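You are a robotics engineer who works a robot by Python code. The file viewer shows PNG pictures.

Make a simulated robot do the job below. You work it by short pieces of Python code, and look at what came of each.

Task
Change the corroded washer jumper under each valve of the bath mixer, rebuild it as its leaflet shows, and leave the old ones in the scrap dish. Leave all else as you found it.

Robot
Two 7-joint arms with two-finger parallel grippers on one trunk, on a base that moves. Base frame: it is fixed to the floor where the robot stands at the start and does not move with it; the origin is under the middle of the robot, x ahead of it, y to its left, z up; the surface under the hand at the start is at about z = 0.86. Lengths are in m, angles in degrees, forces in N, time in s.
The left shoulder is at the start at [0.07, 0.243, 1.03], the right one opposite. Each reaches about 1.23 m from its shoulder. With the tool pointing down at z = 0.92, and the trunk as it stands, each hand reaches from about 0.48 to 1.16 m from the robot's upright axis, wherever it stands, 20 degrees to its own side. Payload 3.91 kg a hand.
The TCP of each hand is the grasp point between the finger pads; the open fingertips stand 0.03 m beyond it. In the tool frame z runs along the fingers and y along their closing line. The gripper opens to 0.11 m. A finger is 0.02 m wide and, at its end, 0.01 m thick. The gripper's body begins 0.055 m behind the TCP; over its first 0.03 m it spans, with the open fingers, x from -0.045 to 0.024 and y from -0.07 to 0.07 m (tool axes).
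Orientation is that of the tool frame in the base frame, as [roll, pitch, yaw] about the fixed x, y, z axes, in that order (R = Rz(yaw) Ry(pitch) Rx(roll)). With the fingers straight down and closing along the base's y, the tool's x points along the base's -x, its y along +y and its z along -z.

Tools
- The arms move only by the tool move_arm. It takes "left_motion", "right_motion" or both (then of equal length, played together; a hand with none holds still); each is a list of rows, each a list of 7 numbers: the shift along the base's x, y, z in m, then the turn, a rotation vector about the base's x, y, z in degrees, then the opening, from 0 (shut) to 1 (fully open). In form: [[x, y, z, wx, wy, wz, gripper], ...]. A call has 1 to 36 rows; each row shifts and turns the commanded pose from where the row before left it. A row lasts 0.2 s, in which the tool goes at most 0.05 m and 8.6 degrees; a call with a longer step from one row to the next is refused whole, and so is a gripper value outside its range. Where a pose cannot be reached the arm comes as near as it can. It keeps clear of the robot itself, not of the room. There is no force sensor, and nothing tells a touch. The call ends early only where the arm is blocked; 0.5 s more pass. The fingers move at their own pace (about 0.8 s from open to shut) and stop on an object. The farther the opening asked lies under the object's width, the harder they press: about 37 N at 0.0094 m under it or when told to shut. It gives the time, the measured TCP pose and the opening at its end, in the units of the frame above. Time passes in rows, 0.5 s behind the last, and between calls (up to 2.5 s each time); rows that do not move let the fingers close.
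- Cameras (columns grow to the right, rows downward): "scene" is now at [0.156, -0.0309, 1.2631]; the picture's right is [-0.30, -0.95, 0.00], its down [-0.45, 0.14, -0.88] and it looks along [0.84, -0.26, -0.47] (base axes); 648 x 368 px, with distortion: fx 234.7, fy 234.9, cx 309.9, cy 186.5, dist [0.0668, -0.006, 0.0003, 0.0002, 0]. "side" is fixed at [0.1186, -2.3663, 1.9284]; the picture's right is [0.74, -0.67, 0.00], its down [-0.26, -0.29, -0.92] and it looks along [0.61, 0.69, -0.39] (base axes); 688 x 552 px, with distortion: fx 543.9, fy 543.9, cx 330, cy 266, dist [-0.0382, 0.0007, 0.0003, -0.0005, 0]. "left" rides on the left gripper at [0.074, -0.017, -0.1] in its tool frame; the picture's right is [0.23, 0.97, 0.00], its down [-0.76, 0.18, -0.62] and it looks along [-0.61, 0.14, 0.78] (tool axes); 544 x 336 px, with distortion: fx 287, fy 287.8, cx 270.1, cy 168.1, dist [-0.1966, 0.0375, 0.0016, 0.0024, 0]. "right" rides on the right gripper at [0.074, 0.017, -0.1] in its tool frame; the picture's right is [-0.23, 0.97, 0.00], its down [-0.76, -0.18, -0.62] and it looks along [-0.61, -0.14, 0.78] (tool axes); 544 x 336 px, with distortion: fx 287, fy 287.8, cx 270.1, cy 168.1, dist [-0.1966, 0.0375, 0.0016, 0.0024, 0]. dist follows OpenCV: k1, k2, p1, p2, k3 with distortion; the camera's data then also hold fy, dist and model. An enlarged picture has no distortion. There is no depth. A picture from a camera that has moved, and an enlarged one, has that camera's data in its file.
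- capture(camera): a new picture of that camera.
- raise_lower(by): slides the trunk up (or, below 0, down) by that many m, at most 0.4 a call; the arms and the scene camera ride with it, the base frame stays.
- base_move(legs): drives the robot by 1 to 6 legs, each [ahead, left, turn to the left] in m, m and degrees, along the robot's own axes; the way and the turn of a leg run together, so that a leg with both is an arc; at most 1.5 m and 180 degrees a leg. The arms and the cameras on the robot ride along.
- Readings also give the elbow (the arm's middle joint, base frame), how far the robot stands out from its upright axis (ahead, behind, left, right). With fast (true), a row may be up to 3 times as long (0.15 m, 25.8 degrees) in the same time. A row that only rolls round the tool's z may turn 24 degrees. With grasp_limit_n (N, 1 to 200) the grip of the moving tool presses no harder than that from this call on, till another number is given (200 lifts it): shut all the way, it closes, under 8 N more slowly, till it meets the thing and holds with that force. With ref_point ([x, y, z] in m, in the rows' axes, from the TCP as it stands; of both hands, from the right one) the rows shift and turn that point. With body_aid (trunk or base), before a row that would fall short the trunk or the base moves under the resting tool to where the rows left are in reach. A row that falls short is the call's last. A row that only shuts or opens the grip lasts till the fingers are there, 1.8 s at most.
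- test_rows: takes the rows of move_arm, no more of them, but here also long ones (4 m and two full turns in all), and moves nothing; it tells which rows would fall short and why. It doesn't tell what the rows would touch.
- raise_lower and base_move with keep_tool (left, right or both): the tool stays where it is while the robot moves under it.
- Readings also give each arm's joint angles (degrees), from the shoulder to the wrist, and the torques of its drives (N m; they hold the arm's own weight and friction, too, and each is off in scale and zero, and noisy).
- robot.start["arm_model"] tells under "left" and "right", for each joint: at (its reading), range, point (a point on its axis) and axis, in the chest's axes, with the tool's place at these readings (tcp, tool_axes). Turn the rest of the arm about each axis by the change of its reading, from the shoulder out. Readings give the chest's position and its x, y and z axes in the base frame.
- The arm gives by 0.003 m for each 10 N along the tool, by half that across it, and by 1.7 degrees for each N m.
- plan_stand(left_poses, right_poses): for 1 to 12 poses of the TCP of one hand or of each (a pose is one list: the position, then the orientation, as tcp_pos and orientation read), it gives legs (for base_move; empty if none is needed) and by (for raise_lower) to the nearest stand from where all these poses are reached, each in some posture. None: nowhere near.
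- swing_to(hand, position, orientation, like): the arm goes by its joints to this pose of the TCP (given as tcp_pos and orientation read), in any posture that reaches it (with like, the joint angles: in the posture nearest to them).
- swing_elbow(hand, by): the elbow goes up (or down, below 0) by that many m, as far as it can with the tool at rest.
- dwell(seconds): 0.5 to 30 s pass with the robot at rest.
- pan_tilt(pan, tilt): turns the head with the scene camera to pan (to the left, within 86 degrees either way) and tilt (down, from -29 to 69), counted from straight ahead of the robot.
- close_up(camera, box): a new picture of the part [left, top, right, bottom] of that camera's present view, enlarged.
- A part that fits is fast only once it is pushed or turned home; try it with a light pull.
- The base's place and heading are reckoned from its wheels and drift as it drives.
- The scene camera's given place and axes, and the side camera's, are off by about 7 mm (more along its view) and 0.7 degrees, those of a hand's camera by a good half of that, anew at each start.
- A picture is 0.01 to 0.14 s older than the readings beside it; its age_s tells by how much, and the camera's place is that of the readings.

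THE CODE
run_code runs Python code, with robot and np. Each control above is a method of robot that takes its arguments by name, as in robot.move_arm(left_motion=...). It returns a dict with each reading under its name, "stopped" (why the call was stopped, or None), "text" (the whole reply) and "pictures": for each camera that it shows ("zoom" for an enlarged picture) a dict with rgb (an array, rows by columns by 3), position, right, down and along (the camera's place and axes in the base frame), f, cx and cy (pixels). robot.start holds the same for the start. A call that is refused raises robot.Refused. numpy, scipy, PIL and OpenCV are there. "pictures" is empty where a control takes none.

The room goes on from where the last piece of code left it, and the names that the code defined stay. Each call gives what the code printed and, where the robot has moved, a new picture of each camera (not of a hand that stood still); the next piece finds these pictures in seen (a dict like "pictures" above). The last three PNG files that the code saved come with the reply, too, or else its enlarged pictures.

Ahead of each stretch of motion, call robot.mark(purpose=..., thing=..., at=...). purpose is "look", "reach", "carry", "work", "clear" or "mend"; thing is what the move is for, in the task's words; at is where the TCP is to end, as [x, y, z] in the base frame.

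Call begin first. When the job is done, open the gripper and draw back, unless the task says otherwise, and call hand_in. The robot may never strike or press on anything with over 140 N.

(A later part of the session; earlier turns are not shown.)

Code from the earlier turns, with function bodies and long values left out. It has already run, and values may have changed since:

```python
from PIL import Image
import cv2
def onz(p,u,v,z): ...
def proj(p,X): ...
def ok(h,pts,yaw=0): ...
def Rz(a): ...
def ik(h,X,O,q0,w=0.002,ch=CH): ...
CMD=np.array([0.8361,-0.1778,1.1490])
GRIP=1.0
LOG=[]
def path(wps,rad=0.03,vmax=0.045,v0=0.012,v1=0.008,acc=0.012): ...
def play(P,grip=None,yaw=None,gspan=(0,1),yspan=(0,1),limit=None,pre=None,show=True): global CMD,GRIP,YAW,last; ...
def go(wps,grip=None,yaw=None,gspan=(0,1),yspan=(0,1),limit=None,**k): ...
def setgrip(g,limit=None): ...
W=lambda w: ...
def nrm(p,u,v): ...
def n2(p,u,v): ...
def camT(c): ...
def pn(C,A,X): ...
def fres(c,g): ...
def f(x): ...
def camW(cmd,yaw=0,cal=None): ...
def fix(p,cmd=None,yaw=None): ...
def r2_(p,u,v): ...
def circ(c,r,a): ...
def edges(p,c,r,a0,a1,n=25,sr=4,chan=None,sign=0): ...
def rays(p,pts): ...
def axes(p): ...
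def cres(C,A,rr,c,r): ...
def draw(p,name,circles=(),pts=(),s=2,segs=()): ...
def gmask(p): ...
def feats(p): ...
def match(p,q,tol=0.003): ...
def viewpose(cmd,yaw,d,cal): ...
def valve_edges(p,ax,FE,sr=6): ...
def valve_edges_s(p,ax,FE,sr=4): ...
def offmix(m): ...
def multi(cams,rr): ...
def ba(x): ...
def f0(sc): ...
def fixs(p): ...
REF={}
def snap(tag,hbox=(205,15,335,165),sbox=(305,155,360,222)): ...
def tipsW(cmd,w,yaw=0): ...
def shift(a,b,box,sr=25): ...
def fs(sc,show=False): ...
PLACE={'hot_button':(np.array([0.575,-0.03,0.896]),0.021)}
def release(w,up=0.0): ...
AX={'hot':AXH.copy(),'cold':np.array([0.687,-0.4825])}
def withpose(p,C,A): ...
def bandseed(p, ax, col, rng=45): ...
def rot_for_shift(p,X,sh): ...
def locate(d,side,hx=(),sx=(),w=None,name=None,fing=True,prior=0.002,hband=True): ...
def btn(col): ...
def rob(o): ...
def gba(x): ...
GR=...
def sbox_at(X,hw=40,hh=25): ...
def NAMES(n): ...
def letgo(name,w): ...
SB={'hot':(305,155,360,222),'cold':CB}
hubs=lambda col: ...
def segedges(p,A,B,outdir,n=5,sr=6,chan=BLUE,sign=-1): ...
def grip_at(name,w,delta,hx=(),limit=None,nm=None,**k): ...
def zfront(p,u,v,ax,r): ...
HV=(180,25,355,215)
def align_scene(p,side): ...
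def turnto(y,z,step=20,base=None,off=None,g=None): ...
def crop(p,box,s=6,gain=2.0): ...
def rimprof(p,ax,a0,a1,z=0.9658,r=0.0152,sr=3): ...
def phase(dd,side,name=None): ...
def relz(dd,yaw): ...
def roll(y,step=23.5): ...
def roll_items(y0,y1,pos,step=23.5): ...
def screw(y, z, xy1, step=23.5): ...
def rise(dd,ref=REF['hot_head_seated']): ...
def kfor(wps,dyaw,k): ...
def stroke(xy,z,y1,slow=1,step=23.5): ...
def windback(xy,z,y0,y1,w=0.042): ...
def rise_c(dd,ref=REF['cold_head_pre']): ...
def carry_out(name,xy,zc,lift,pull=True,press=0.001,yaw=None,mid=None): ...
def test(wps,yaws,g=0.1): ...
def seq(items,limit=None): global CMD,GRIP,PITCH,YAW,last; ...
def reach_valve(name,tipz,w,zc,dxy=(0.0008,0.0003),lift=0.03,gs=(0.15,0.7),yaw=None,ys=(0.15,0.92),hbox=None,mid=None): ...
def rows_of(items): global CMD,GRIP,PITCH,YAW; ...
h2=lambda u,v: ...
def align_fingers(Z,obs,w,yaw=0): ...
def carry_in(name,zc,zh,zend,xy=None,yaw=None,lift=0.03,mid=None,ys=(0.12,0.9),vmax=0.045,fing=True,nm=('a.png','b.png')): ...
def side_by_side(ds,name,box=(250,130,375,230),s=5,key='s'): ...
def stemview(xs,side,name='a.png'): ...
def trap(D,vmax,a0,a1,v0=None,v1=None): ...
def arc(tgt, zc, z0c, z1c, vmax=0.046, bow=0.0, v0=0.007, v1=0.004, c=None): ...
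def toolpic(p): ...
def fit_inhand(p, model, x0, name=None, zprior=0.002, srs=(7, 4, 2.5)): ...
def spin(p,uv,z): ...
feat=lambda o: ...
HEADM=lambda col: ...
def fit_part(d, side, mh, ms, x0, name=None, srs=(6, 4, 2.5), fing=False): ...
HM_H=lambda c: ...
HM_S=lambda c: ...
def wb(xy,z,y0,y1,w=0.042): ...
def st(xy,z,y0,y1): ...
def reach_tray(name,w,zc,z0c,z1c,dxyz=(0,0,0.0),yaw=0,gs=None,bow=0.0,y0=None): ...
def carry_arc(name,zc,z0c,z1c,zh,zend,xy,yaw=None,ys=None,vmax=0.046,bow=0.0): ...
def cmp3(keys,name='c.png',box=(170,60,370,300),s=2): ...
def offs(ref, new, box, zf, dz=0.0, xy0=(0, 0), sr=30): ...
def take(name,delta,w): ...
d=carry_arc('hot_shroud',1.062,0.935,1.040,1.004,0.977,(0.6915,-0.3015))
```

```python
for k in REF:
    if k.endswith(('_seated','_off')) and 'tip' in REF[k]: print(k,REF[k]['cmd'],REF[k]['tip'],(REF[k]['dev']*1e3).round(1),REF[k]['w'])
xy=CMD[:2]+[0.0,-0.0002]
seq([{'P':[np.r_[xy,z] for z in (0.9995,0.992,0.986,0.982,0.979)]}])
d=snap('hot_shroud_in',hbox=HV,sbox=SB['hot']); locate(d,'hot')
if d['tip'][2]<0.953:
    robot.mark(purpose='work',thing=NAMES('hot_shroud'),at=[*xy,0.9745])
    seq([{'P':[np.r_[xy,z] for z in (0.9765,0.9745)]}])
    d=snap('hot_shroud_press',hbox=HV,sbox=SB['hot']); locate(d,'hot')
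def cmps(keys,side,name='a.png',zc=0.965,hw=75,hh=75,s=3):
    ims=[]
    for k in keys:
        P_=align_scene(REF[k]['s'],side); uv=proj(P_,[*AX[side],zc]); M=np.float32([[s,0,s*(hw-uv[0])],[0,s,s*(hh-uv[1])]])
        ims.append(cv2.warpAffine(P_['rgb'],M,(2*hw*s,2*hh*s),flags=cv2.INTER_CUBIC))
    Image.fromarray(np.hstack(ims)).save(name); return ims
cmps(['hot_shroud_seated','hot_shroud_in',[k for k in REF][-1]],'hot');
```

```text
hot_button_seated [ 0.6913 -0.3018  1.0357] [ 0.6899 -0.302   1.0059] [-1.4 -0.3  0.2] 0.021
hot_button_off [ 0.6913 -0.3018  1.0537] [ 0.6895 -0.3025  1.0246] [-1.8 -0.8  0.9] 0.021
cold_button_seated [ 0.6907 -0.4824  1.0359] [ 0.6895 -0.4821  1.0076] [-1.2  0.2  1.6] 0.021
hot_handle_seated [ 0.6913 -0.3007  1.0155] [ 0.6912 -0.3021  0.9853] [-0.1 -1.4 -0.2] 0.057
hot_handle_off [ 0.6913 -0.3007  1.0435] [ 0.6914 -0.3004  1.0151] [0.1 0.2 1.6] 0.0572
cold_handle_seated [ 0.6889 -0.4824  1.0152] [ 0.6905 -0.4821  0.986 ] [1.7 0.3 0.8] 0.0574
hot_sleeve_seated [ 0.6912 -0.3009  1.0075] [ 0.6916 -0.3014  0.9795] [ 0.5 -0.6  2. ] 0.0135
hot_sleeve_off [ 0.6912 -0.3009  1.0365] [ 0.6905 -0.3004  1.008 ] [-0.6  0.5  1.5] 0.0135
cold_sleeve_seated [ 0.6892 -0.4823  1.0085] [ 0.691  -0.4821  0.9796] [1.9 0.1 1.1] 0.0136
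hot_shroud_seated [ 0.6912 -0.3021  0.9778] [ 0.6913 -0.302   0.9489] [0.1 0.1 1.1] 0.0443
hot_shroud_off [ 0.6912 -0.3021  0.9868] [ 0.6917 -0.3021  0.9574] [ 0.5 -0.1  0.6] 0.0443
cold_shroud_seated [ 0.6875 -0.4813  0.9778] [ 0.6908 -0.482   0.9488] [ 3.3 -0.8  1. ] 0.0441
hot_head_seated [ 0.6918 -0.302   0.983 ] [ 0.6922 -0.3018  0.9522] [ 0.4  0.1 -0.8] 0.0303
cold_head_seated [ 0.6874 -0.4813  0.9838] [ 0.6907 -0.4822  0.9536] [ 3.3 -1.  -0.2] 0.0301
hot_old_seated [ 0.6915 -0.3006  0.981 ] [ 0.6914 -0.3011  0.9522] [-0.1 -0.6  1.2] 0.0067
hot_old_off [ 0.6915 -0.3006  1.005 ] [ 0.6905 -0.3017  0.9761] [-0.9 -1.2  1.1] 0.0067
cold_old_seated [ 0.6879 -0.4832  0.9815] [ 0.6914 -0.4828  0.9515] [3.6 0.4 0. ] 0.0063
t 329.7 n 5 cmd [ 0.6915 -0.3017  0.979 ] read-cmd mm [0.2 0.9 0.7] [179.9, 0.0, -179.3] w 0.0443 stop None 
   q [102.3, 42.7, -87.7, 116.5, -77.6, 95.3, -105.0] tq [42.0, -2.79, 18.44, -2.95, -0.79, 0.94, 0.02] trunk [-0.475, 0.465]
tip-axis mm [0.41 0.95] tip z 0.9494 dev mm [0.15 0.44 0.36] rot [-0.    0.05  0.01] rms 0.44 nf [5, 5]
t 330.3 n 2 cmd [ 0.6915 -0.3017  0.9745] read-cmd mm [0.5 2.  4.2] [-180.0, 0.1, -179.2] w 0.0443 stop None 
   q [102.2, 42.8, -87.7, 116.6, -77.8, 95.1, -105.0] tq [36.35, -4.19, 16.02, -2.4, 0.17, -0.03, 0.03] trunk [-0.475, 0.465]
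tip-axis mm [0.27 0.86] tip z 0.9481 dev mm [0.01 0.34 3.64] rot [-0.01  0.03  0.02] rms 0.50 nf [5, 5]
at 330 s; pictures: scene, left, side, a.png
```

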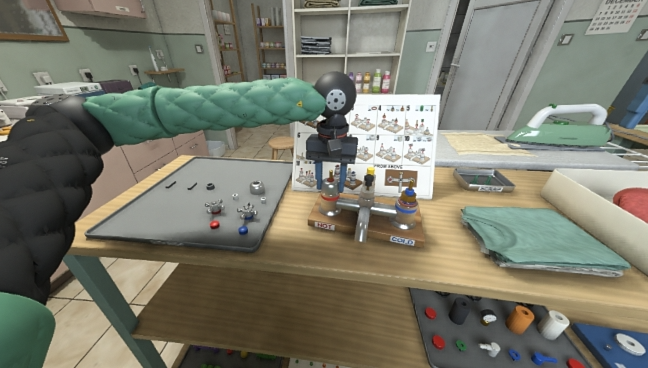

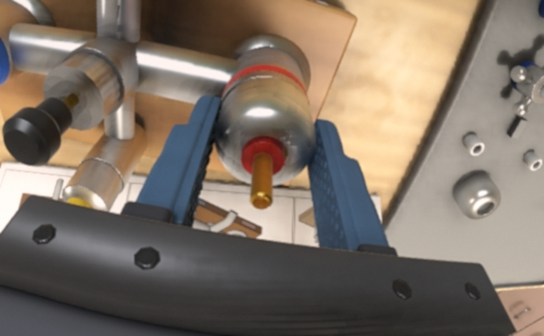

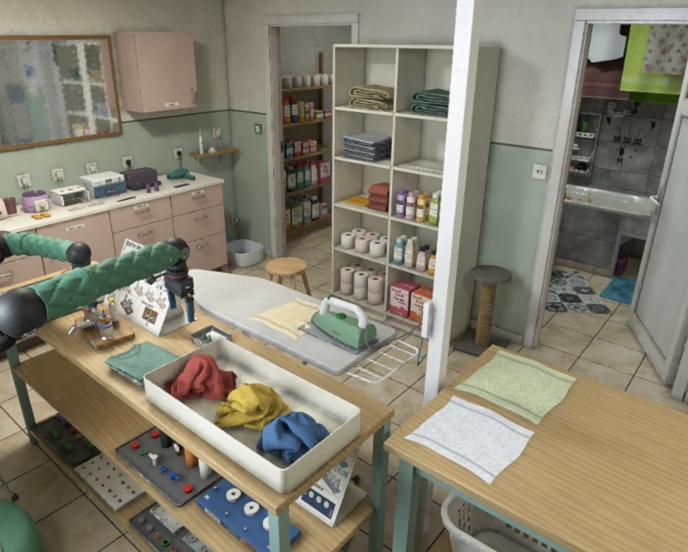

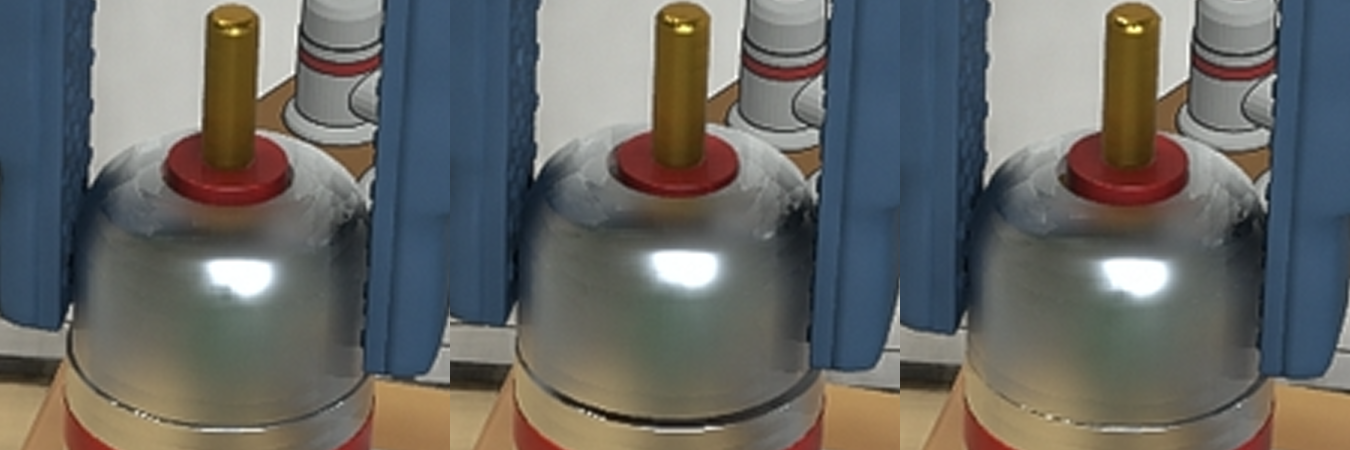

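```python
xy=CMD[:2]+[0,-0.0004]
seq([{'P':[np.r_[xy,z] for z in (0.9775,0.9797)]}])
d=snap('hot_shroud_pull',hbox=HV,sbox=SB['hot']); locate(d,'hot')
cmps(['hot_shroud_seated','hot_shroud_press','hot_shroud_pull'],'hot');
```

```text
t 331.1 n 2 cmd [ 0.6915 -0.3021  0.9797] read-cmd mm [-0.3  1.9  1.4] [179.7, 0.0, -179.2] w 0.0443 stop None 
   q [102.3, 42.6, -87.6, 116.4, -77.5, 95.5, -104.9] tq [42.63, -3.64, 19.63, -4.78, -0.19, 0.05, -0.3] trunk [-0.475, 0.465]
tip-axis mm [0.13 0.58] tip z 0.9506 dev mm [-0.13  0.47  0.91] rot [-0.02  0.04  0.01] rms 0.39 nf [5, 5]
at 331 s; pictures: scene, side, a.png
```

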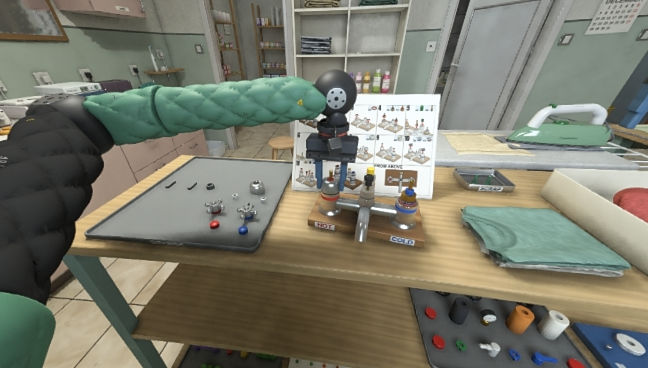

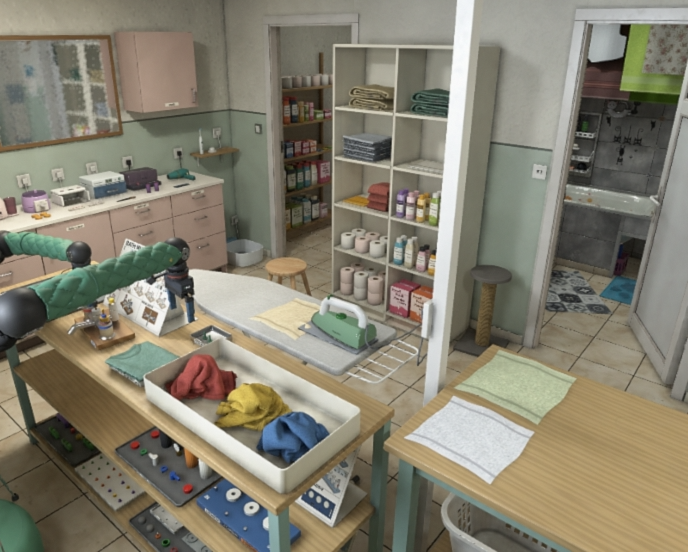

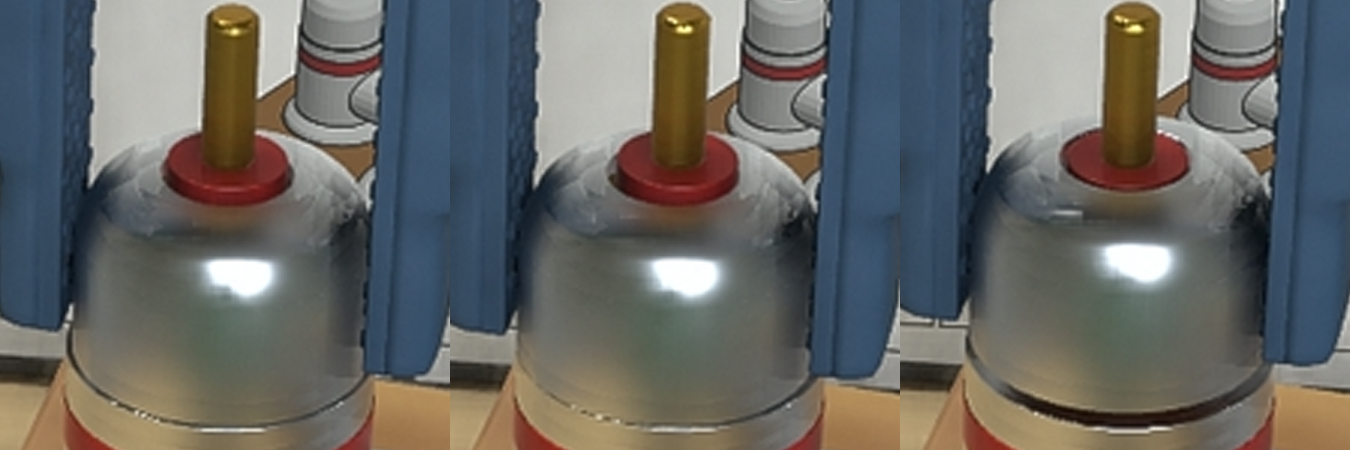

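```python
a=np.hstack(cmps(['hot_sleeve_seated','hot_shroud_pre','hot_shroud_seated','hot_shroud_press'],'hot',zc=0.956,hw=60,hh=62,s=3))
b=np.hstack(cmps(['cold_sleeve_seated','cold_shroud_pre','cold_shroud_seated','cold_handle_seated'],'cold',zc=0.956,hw=60,hh=62,s=3))
Image.fromarray(np.vstack([a,b])).save('a.png')
for k in ('hot_sleeve_seated','hot_shroud_pre','hot_shroud_seated','hot_shroud_press','cold_shroud_pre','cold_shroud_seated'): print(k,REF[k]['s']['f'],REF[k].get('tip'),REF[k]['cmd'])
for l in LOG:
    if abs(l[4]-0.0443)<0.0004 and l[0][1]<-0.25: print(l[0],((l[2]-l[0])*1e3).round(1),l[6])
```

```text
hot_sleeve_seated 1307.5 [ 0.6916 -0.3014  0.9795] [ 0.6912 -0.3009  1.0075]
hot_shroud_pre 1307.5 [ 0.6914 -0.3012  0.9484] [ 0.6912 -0.3012  0.9778]
hot_shroud_seated 1307.5 [ 0.6913 -0.302   0.9489] [ 0.6912 -0.3021  0.9778]
hot_shroud_press 1307.5 [ 0.6915 -0.3013  0.9481] [ 0.6915 -0.3017  0.9745]
cold_shroud_pre 1316.8 [ 0.6916 -0.4833  0.9491] [ 0.6887 -0.4823  0.9778]
cold_shroud_seated 1316.8 [ 0.6908 -0.482   0.9488] [ 0.6875 -0.4813  0.9778]
[ 0.6912 -0.3021  0.9778] [-0.1  2.1  1.3] [39.69 -5.88 18.03 -1.8  -0.23  0.07  0.1 ]
[ 0.6912 -0.3021  0.9868] [-1.   2.5  1.6] [41.59 -6.22 19.71 -3.95 -0.38  0.3   0.22]
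[ 0.6875 -0.4813  0.9778] [0.1 1.6 0.5] [47.6  -1.51 19.73 -2.65 -0.12 -0.05  0.05]
[ 0.6912 -0.3012  0.9878] [-1.7  1.   1.2] [41.94 -6.7  18.6  -4.23 -0.14  0.11  0.1 ]
[ 0.688  -0.4815  0.9838] [0.4 2.3 0.1] [45.18 -0.6  18.57 -4.72 -0.2   0.04  0.07]
[ 0.6915 -0.3015  1.004 ] [-0.8  1.4  0.3] [40.76 -5.07 19.46 -2.16 -0.29 -0.04 -0.05]
[ 0.6915 -0.3017  0.979 ] [0.2 0.9 0.7] [42.   -2.79 18.44 -2.95 -0.79  0.94  0.02]
[ 0.6915 -0.3017  0.9745] [0.5 2.  4.2] [36.35 -4.19 16.02 -2.4   0.17 -0.03  0.03]
[ 0.6915 -0.3021  0.9797] [-0.3  1.9  1.4] [42.63 -3.64 19.63 -4.78 -0.19  0.05 -0.3 ]
at 331 s; pictures: a.png
```

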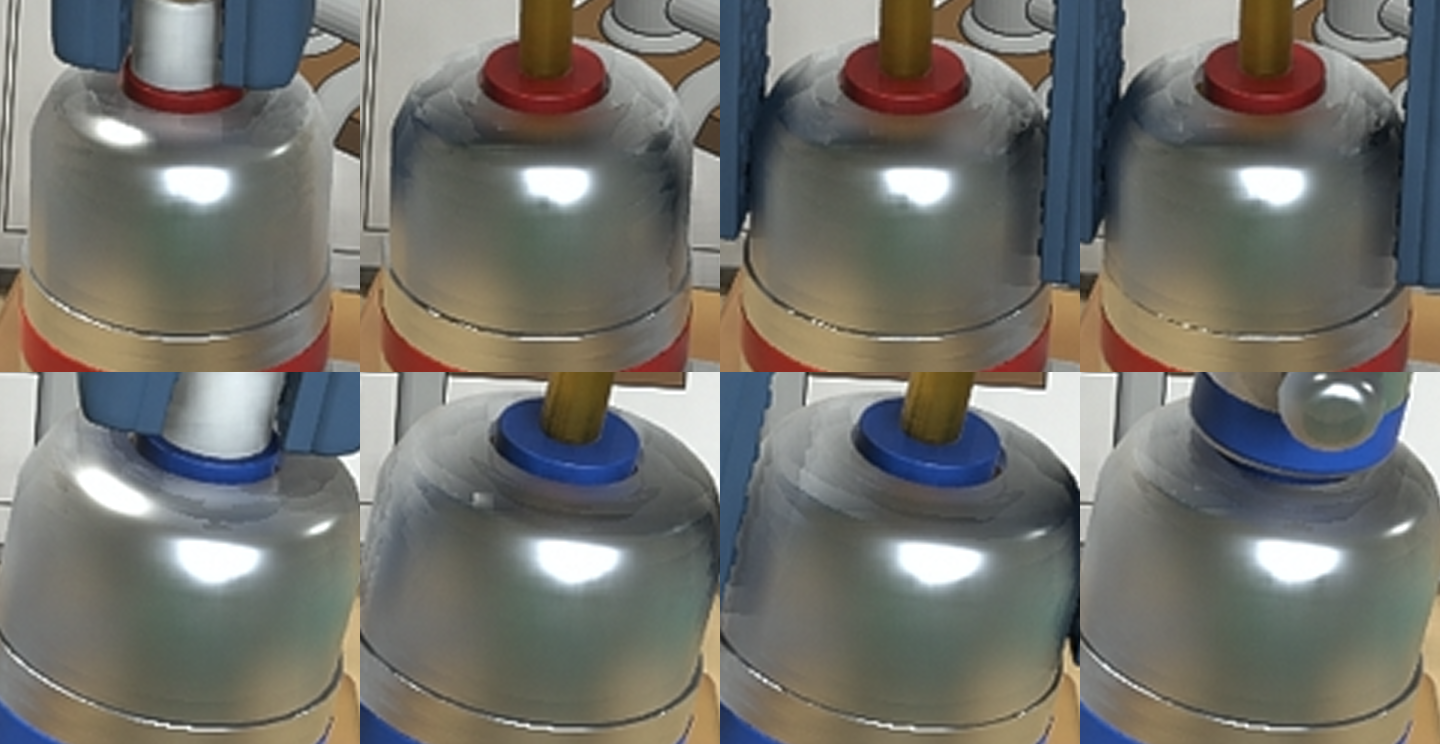

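```python
a=np.hstack(cmps(['hot_shroud_pre','hot_shroud_seated','hot_shroud_press'],'hot',zc=0.974,hw=30,hh=20,s=8))
b=np.hstack(cmps(['cold_sleeve_pre','cold_shroud_pre','cold_shroud_seated'],'cold',zc=0.974,hw=30,hh=20,s=8))
Image.fromarray(np.vstack([a,b])).save('a.png')
ims=[]
for k,side in (('hot_shroud_pre','hot'),('hot_shroud_seated','hot'),('hot_shroud_press','hot'),('cold_sleeve_pre','cold'),('cold_shroud_pre','cold'),('cold_shroud_seated','cold')):
    H=REF[k]['H'] if 'H' in REF[k] else REF[k]['h']; uv=proj(H,[*AX[side],0.975]); s=4*470.9/H['f']; M=np.float32([[s,0,240-s*uv[0]],[0,s,180-s*uv[1]]])
    ims.append(cv2.warpAffine(H['rgb'],M,(480,360),flags=cv2.INTER_CUBIC))
Image.fromarray(np.vstack([np.hstack(ims[:3]),np.hstack(ims[3:])])).save('b.png')
```

```text
at 331 s; pictures: a.png, b.png
```

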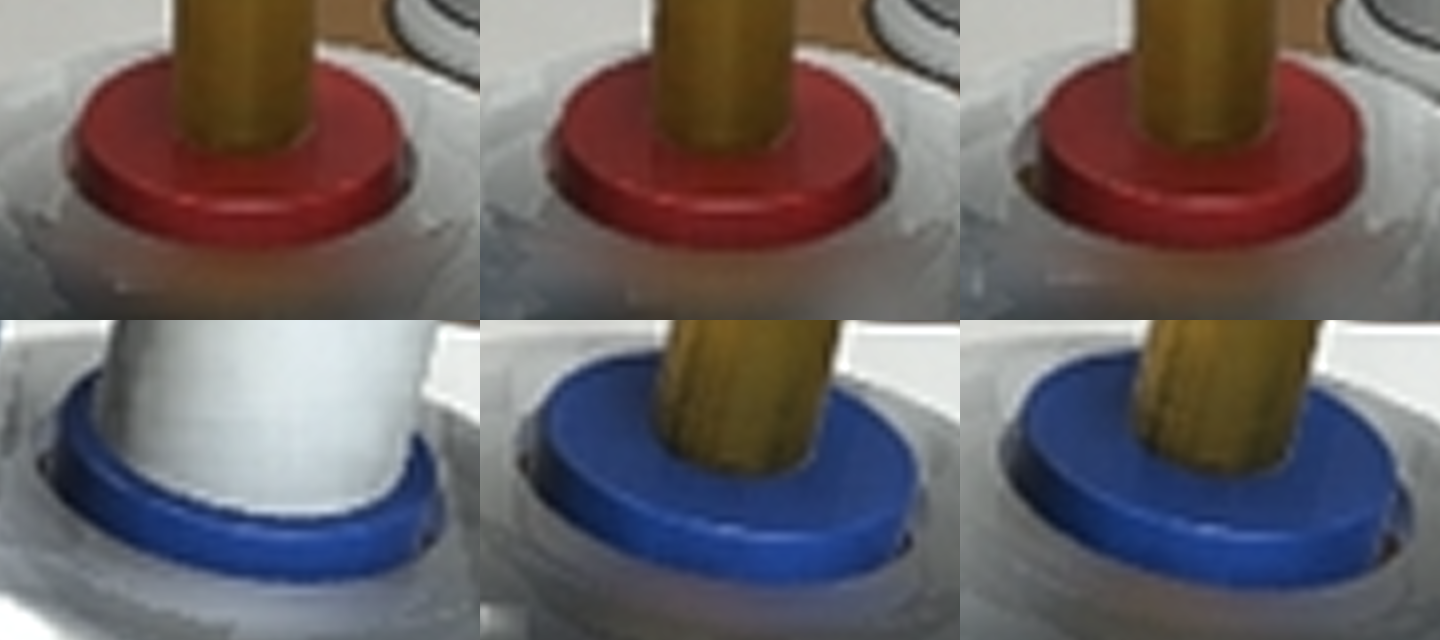

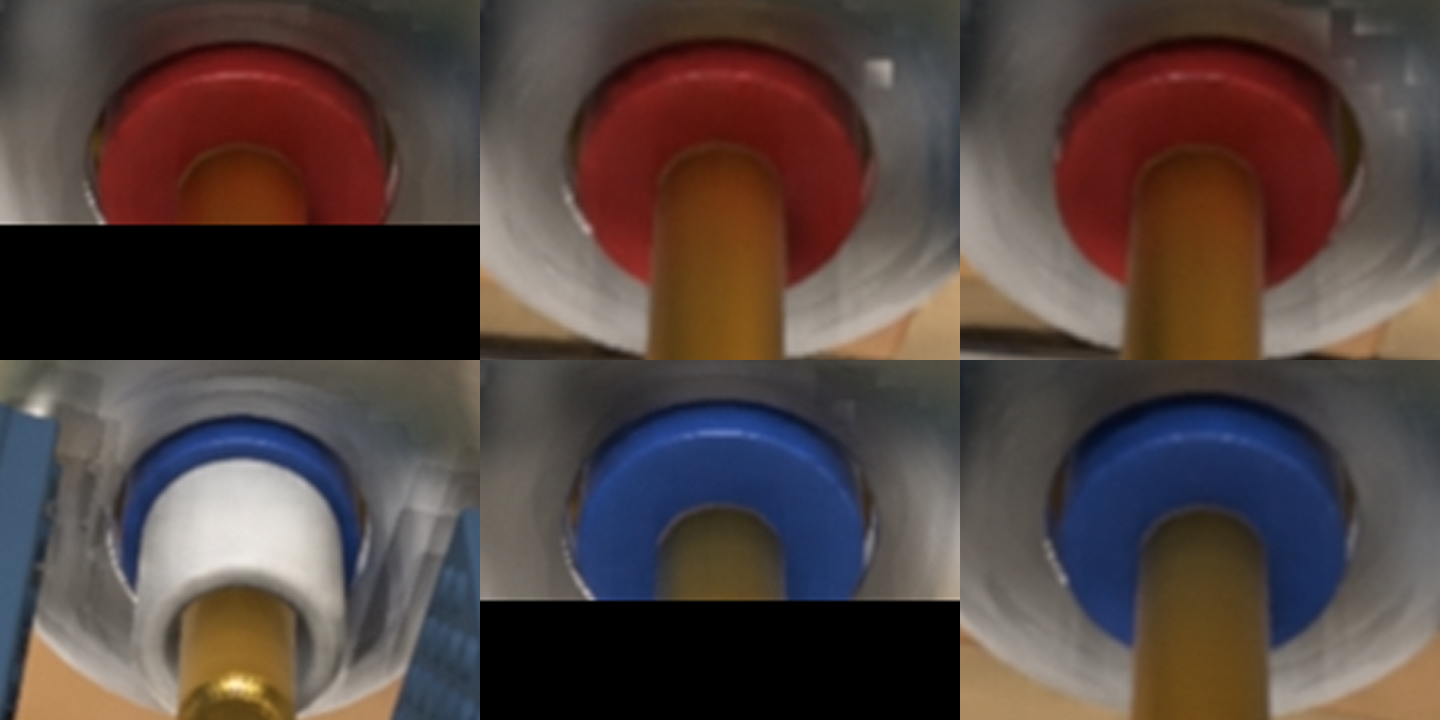

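```python
xy=np.array([0.6912,-0.3026])
robot.mark(purpose='work',thing=NAMES('hot_shroud'),at=[*xy,0.9705])
seq([{'P':[np.r_[xy,z] for z in (0.985,0.989,0.985,0.980,0.9765,0.973,0.9705)]}])
d=snap('hot_shroud_press2',hbox=HV,sbox=SB['hot']); locate(d,'hot')
a=np.hstack(cmps(['hot_shroud_seated','hot_shroud_press','hot_shroud_press2'],'hot',zc=0.974,hw=30,hh=20,s=8))
b=np.hstack(cmps(['hot_shroud_seated','hot_shroud_press','hot_shroud_press2'],'hot',zc=0.952,hw=60,hh=50,s=4))
Image.fromarray(np.vstack([a,b])).save('a.png')
```

```text
t 332.7 n 7 cmd [ 0.6912 -0.3026  0.9705] read-cmd mm [0.  0.6 7.5] [-180.0, 0.1, -179.2] w 0.0443 stop None 
   q [102.3, 42.6, -88.0, 116.5, -77.7, 94.9, -104.9] tq [34.04, -7.58, 12.59, -2.96, -0.1, -0.07, -0.02] trunk [-0.475, 0.465]
tip-axis mm [ 1.11 -0.06] tip z 0.9454 dev mm [1.15 0.32 4.88] rot [-0.01  0.13 -0.  ] rms 0.49 nf [0, 0]
at 333 s; pictures: scene, side, a.png
```

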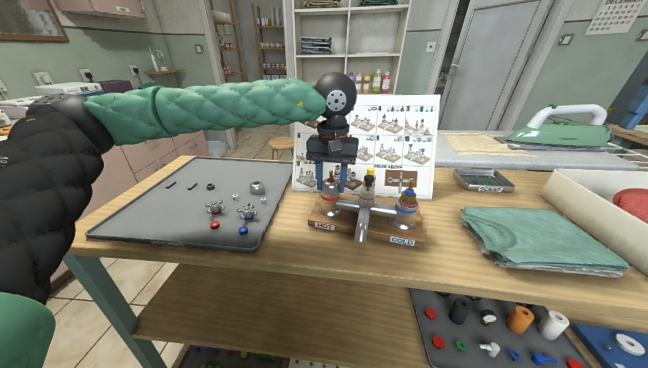

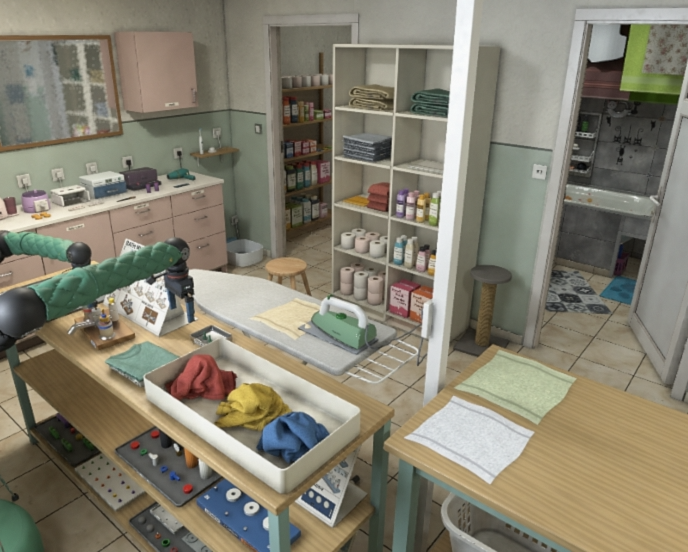

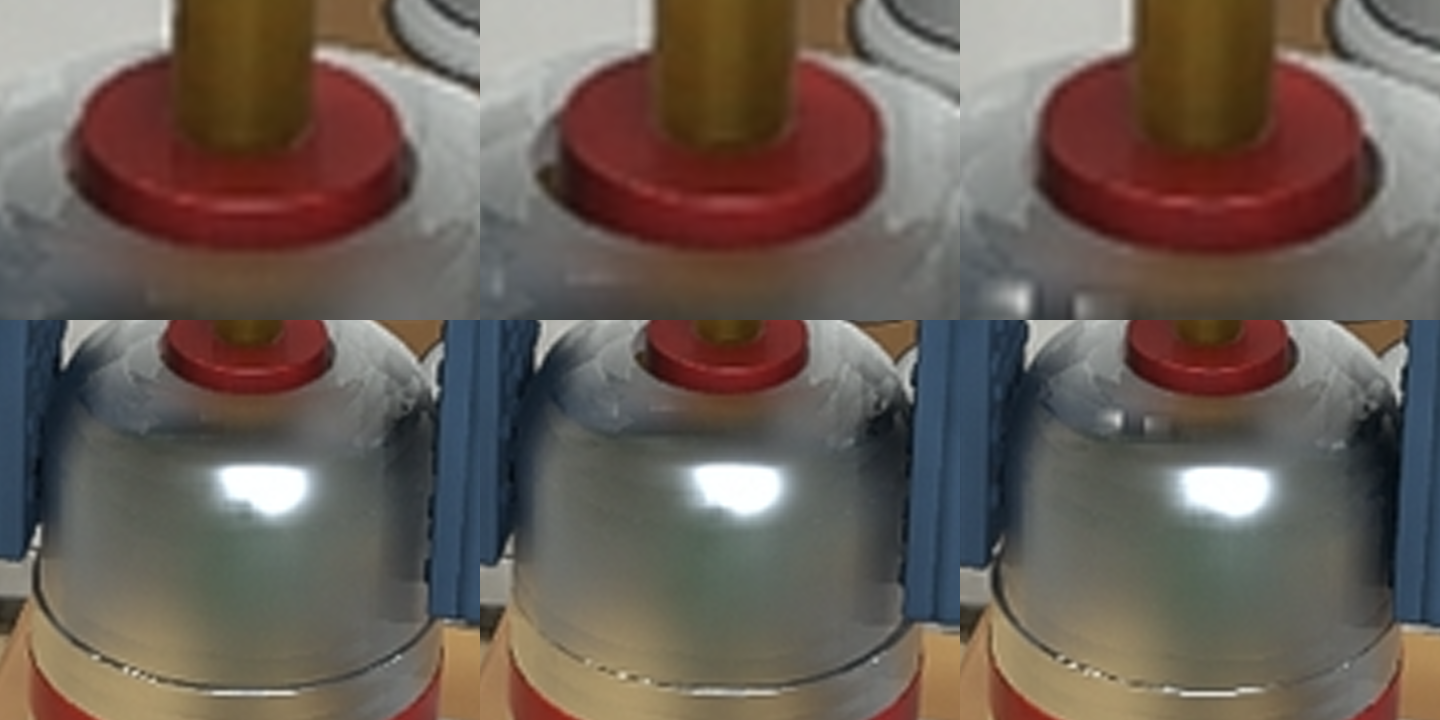

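```python
xy=CMD[:2]+[0,0.0002]
seq([{'P':[np.r_[xy,z] for z in (0.9745,0.9772,0.9786)]}])
d=snap('hot_shroud_pull2',hbox=HV,sbox=SB['hot']); locate(d,'hot')
ks=['hot_shroud_seated','hot_shroud_press2','hot_shroud_pull2']
a=np.hstack(cmps(ks,'hot',zc=0.974,hw=30,hh=20,s=8)); b=np.hstack(cmps(ks,'hot',zc=0.952,hw=60,hh=50,s=4))
Image.fromarray(np.vstack([a,b])).save('a.png')
```

```text
t 333.4 n 3 cmd [ 0.6912 -0.3024  0.9786] read-cmd mm [ 0.1  0.3 -0.5] [179.9, -0.1, -179.1] w 0.0443 stop None 
   q [102.4, 42.6, -88.0, 116.5, -77.6, 95.1, -104.9] tq [42.1, -6.37, 20.79, -2.84, -0.23, 0.14, 0.14] trunk [-0.475, 0.465]
tip-axis mm [ 0.3  -0.27] tip z 0.9481 dev mm [ 0.34 -0.08 -0.46] rot [-0.01  0.01  0.02] rms 0.44 nf [5, 5]
at 333 s; pictures: scene, side, a.png
```

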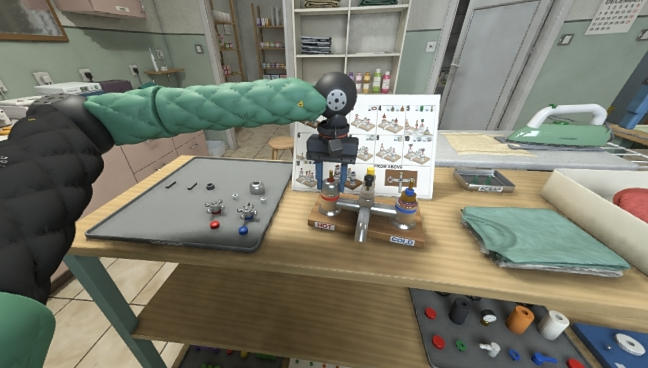

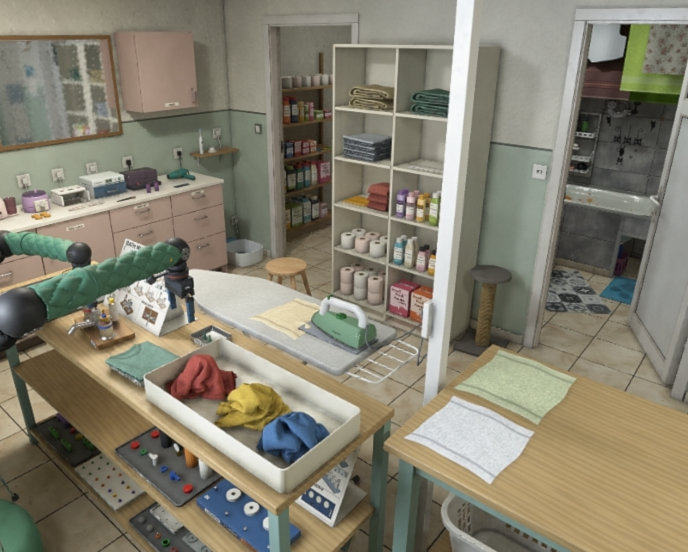

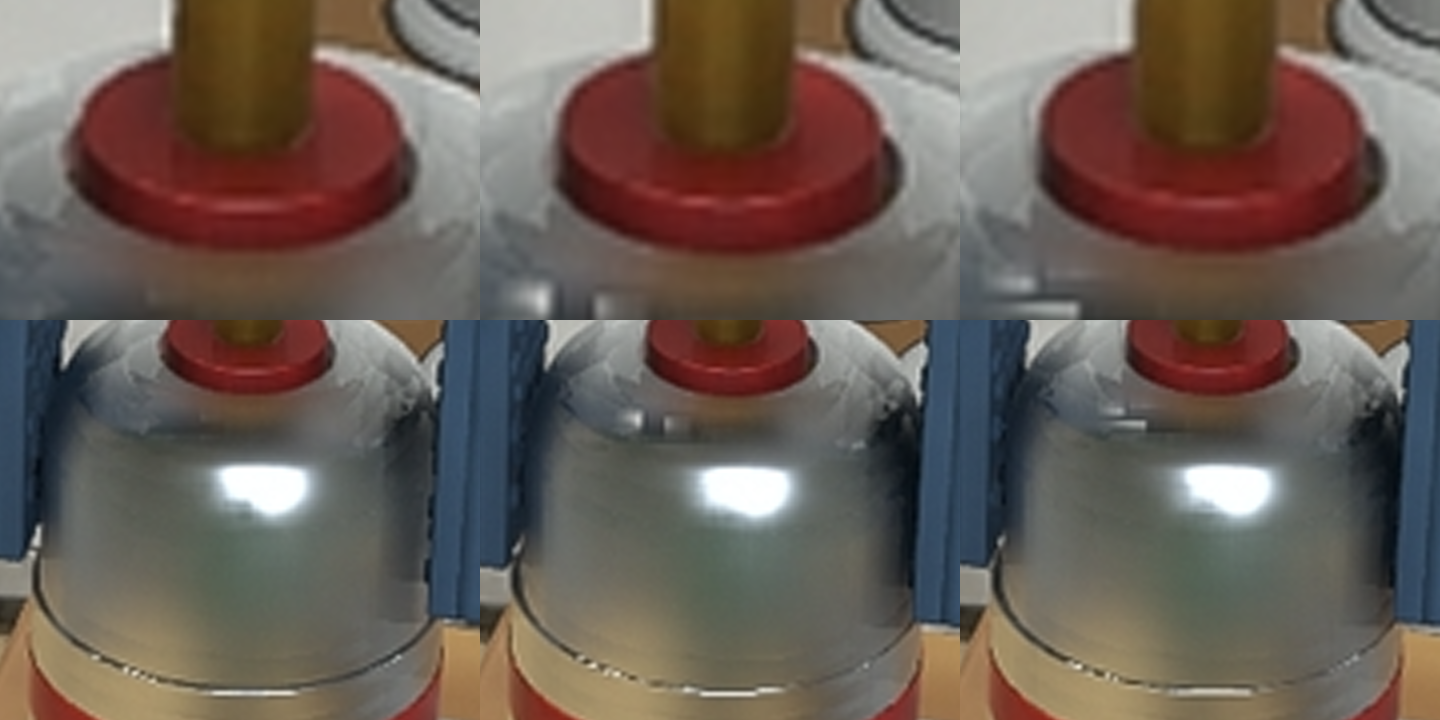

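```python
robot.mark(purpose='clear',thing=NAMES('hot_shroud'),at=list(CMD))
seq([{'g':W(0.060)}])
d=snap('hot_shroud_done',hbox=HV,sbox=SB['hot']); locate(d,'hot')
d=reach_tray('cold_shroud',0.060,1.045,1.036,0.945,yaw=0,dxyz=(0.0005,0.001,0.0012))
offs(REF['cold_shroud_down']['h'],d['h'],(225,195,312,270),0.025)
ks=['hot_shroud_pre','hot_shroud_pull2','hot_shroud_done']
a=np.hstack(cmps(ks,'hot','c.png',zc=0.974,hw=30,hh=20,s=8)); b=np.hstack(cmps(ks,'hot','c.png',zc=0.952,hw=60,hh=50,s=4))
Image.fromarray(np.vstack([a,b])).save('c.png')
```

```text
t 334.2 n 1 cmd [ 0.6912 -0.3024  0.9786] read-cmd mm [-0.1  0.2  0.2] [179.9, 0.0, -179.3] w 0.0601 stop None 
   q [102.4, 42.5, -88.0, 116.4, -77.5, 95.2, -104.9] tq [40.24, -5.34, 19.06, -4.31, -0.32, 0.02, 0.13] trunk [-0.475, 0.465]
tip-axis mm [ 0.08 -0.71] tip z 0.9491 dev mm [ 0.12 -0.53  0.47] rot [0.01 0.02 0.01] rms 0.40 nf [5, 5]
t 338.9 n 19 cmd [ 0.7575 -0.057   0.8978] read-cmd mm [-0.6  0.1  1.4] [179.8, 0.0, -179.2] w 0.0601 stop None 
   q [96.1, 61.8, -90.7, 109.8, -86.0, 93.3, -131.4] tq [36.2, -4.62, 19.16, -1.77, -0.24, 0.01, 0.11] trunk [-0.475, 0.465]
shift [-3.7  0.9] 0.98 offset mm [ 0.5  -0.85 -0.  ]
at 339 s; pictures: scene, left, side, a.png, b.png, c.png
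```

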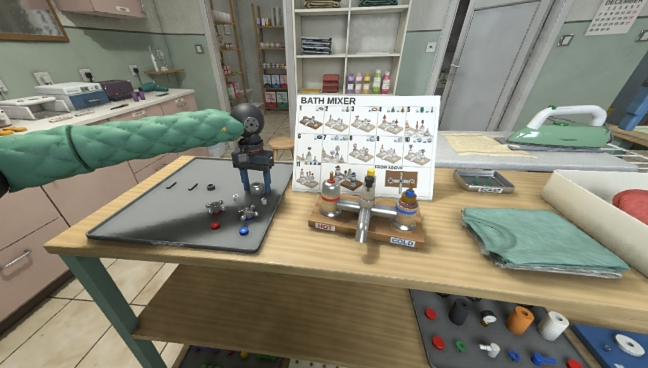

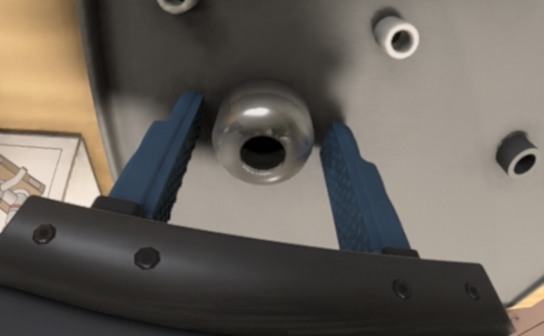

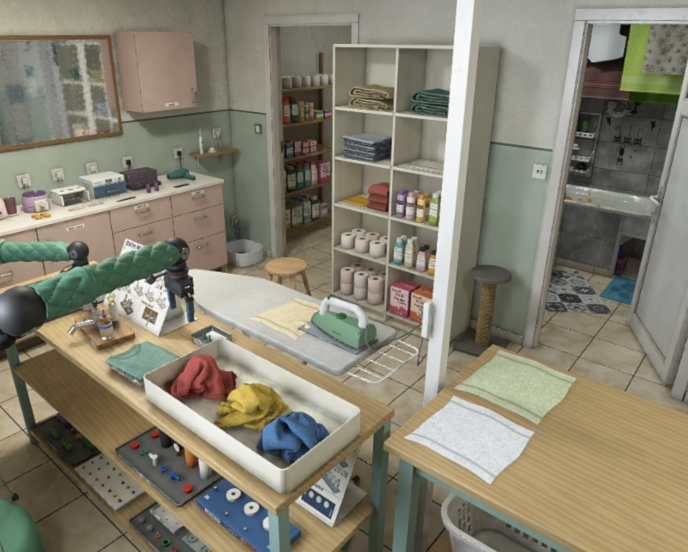

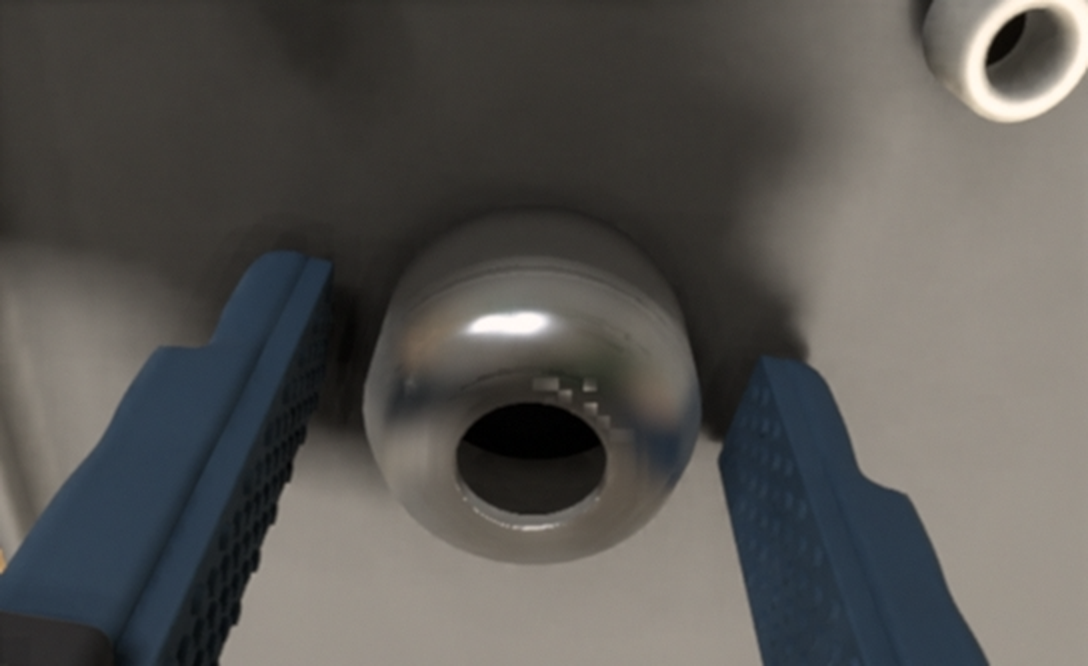

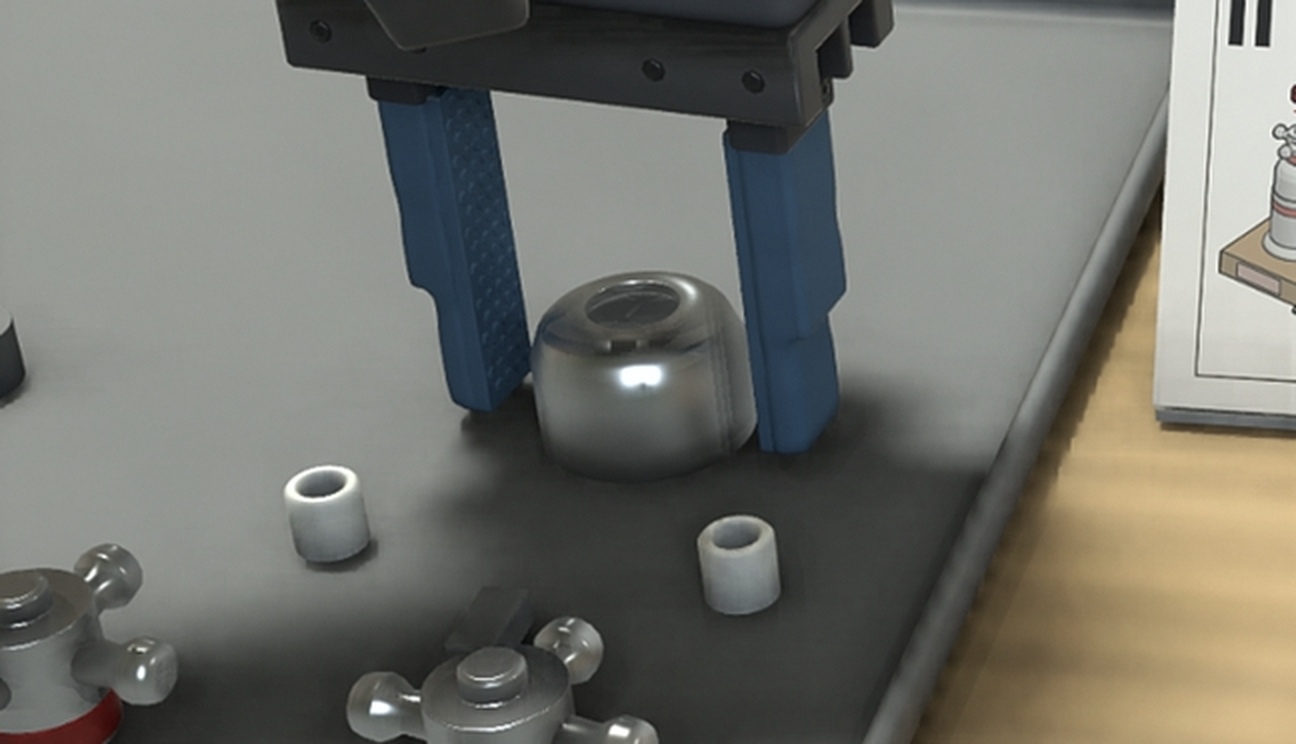

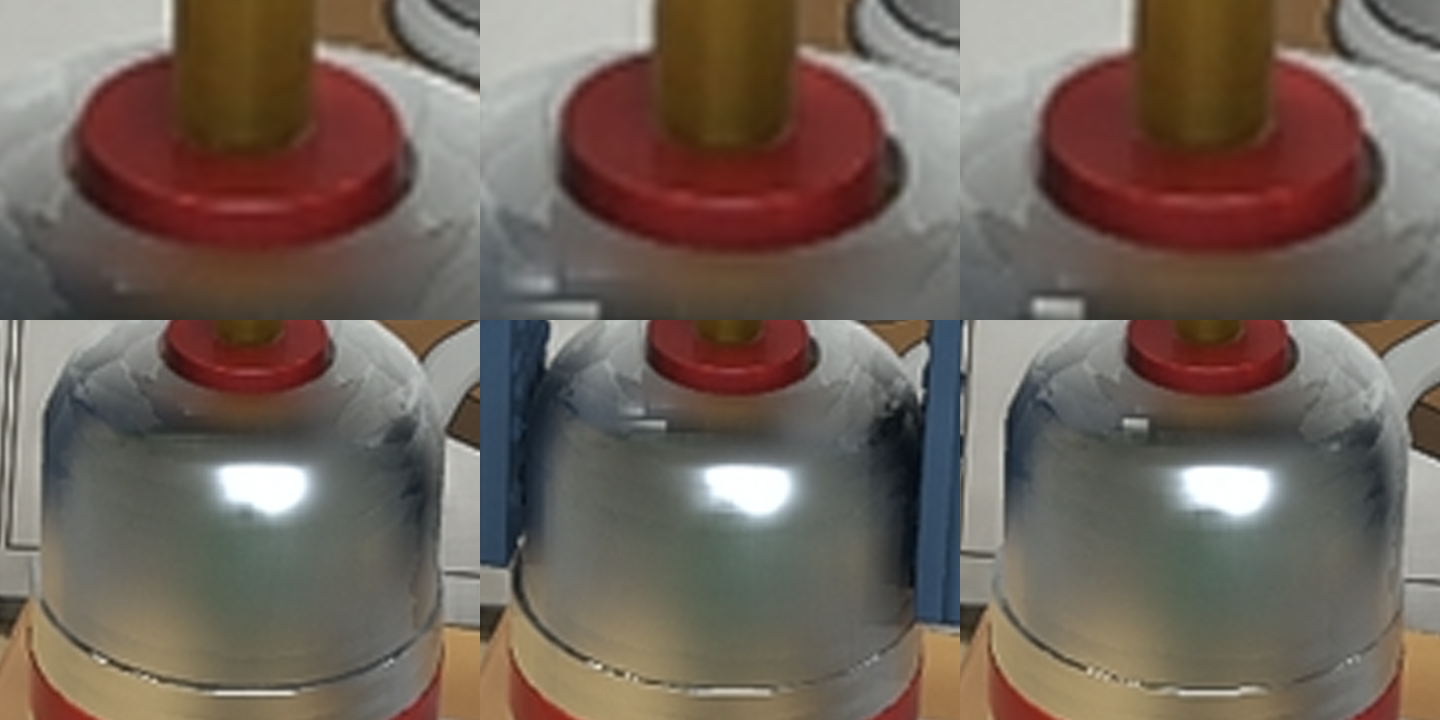

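```python
d=take('cold_shroud',np.zeros(3),0.054)
o=offs(REF['cold_shroud_down']['h'],d['h'],(225,195,312,270),0.025)
assert abs(last['left_grip_width']-0.0442)<0.0008 and np.abs(o).max()<0.0015
d=carry_arc('cold_shroud',1.062,0.935,1.040,1.004,0.977,(0.6872,-0.4822))
locate(d,'cold',name=('a.png','b.png')); print(GR['cold_shroud'])
```

```text
t 340.0 n 1 cmd [ 0.7575 -0.057   0.8978] read-cmd mm [-2.6 -1.   1.2] [179.9, -0.1, -179.2] w 0.0443 stop None 
   q [96.1, 61.7, -90.7, 109.7, -85.9, 93.4, -131.4] tq [37.32, -5.9, 19.02, -0.62, -0.09, -0.11, -0.23] trunk [-0.475, 0.465]
shift [-0.6  1. ] 0.99 offset mm [ 0.35 -0.08 -0.  ]
[[0.696, -0.428, 1.062], [0.692, -0.452, 1.062], [0.689, -0.468, 1.062], [0.688, -0.478, 1.062], [0.687, -0.482, 1.054], [0.687, -0.482, 1.037], [0.687, -0.482, 1.019], [0.687, -0.482, 1.008], [0.687, -0.482, 1.004]]
t 345.4 n 22 cmd [ 0.6872 -0.4822  1.004 ] read-cmd mm [-0.6 -1.1  0. ] [179.8, -0.3, -179.3] w 0.0443 stop None 
   q [104.4, 23.6, -87.5, 107.7, -75.2, 93.8, -94.6] tq [46.32, -1.78, 20.16, -4.34, -0.19, 0.12, -0.02] trunk [-0.475, 0.465]
tip-axis mm [-1.12 -1.5 ] tip z 0.9740 dev mm [ 1.9  -1.6   0.04] rot [-0.03 -0.02  0.01] rms 0.40 nf [5, 5]
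{'off': array([0.0006, 0.0002, 0.0048])}
at 345 s; pictures: scene, left, side, c.png, a.png, b.png
```

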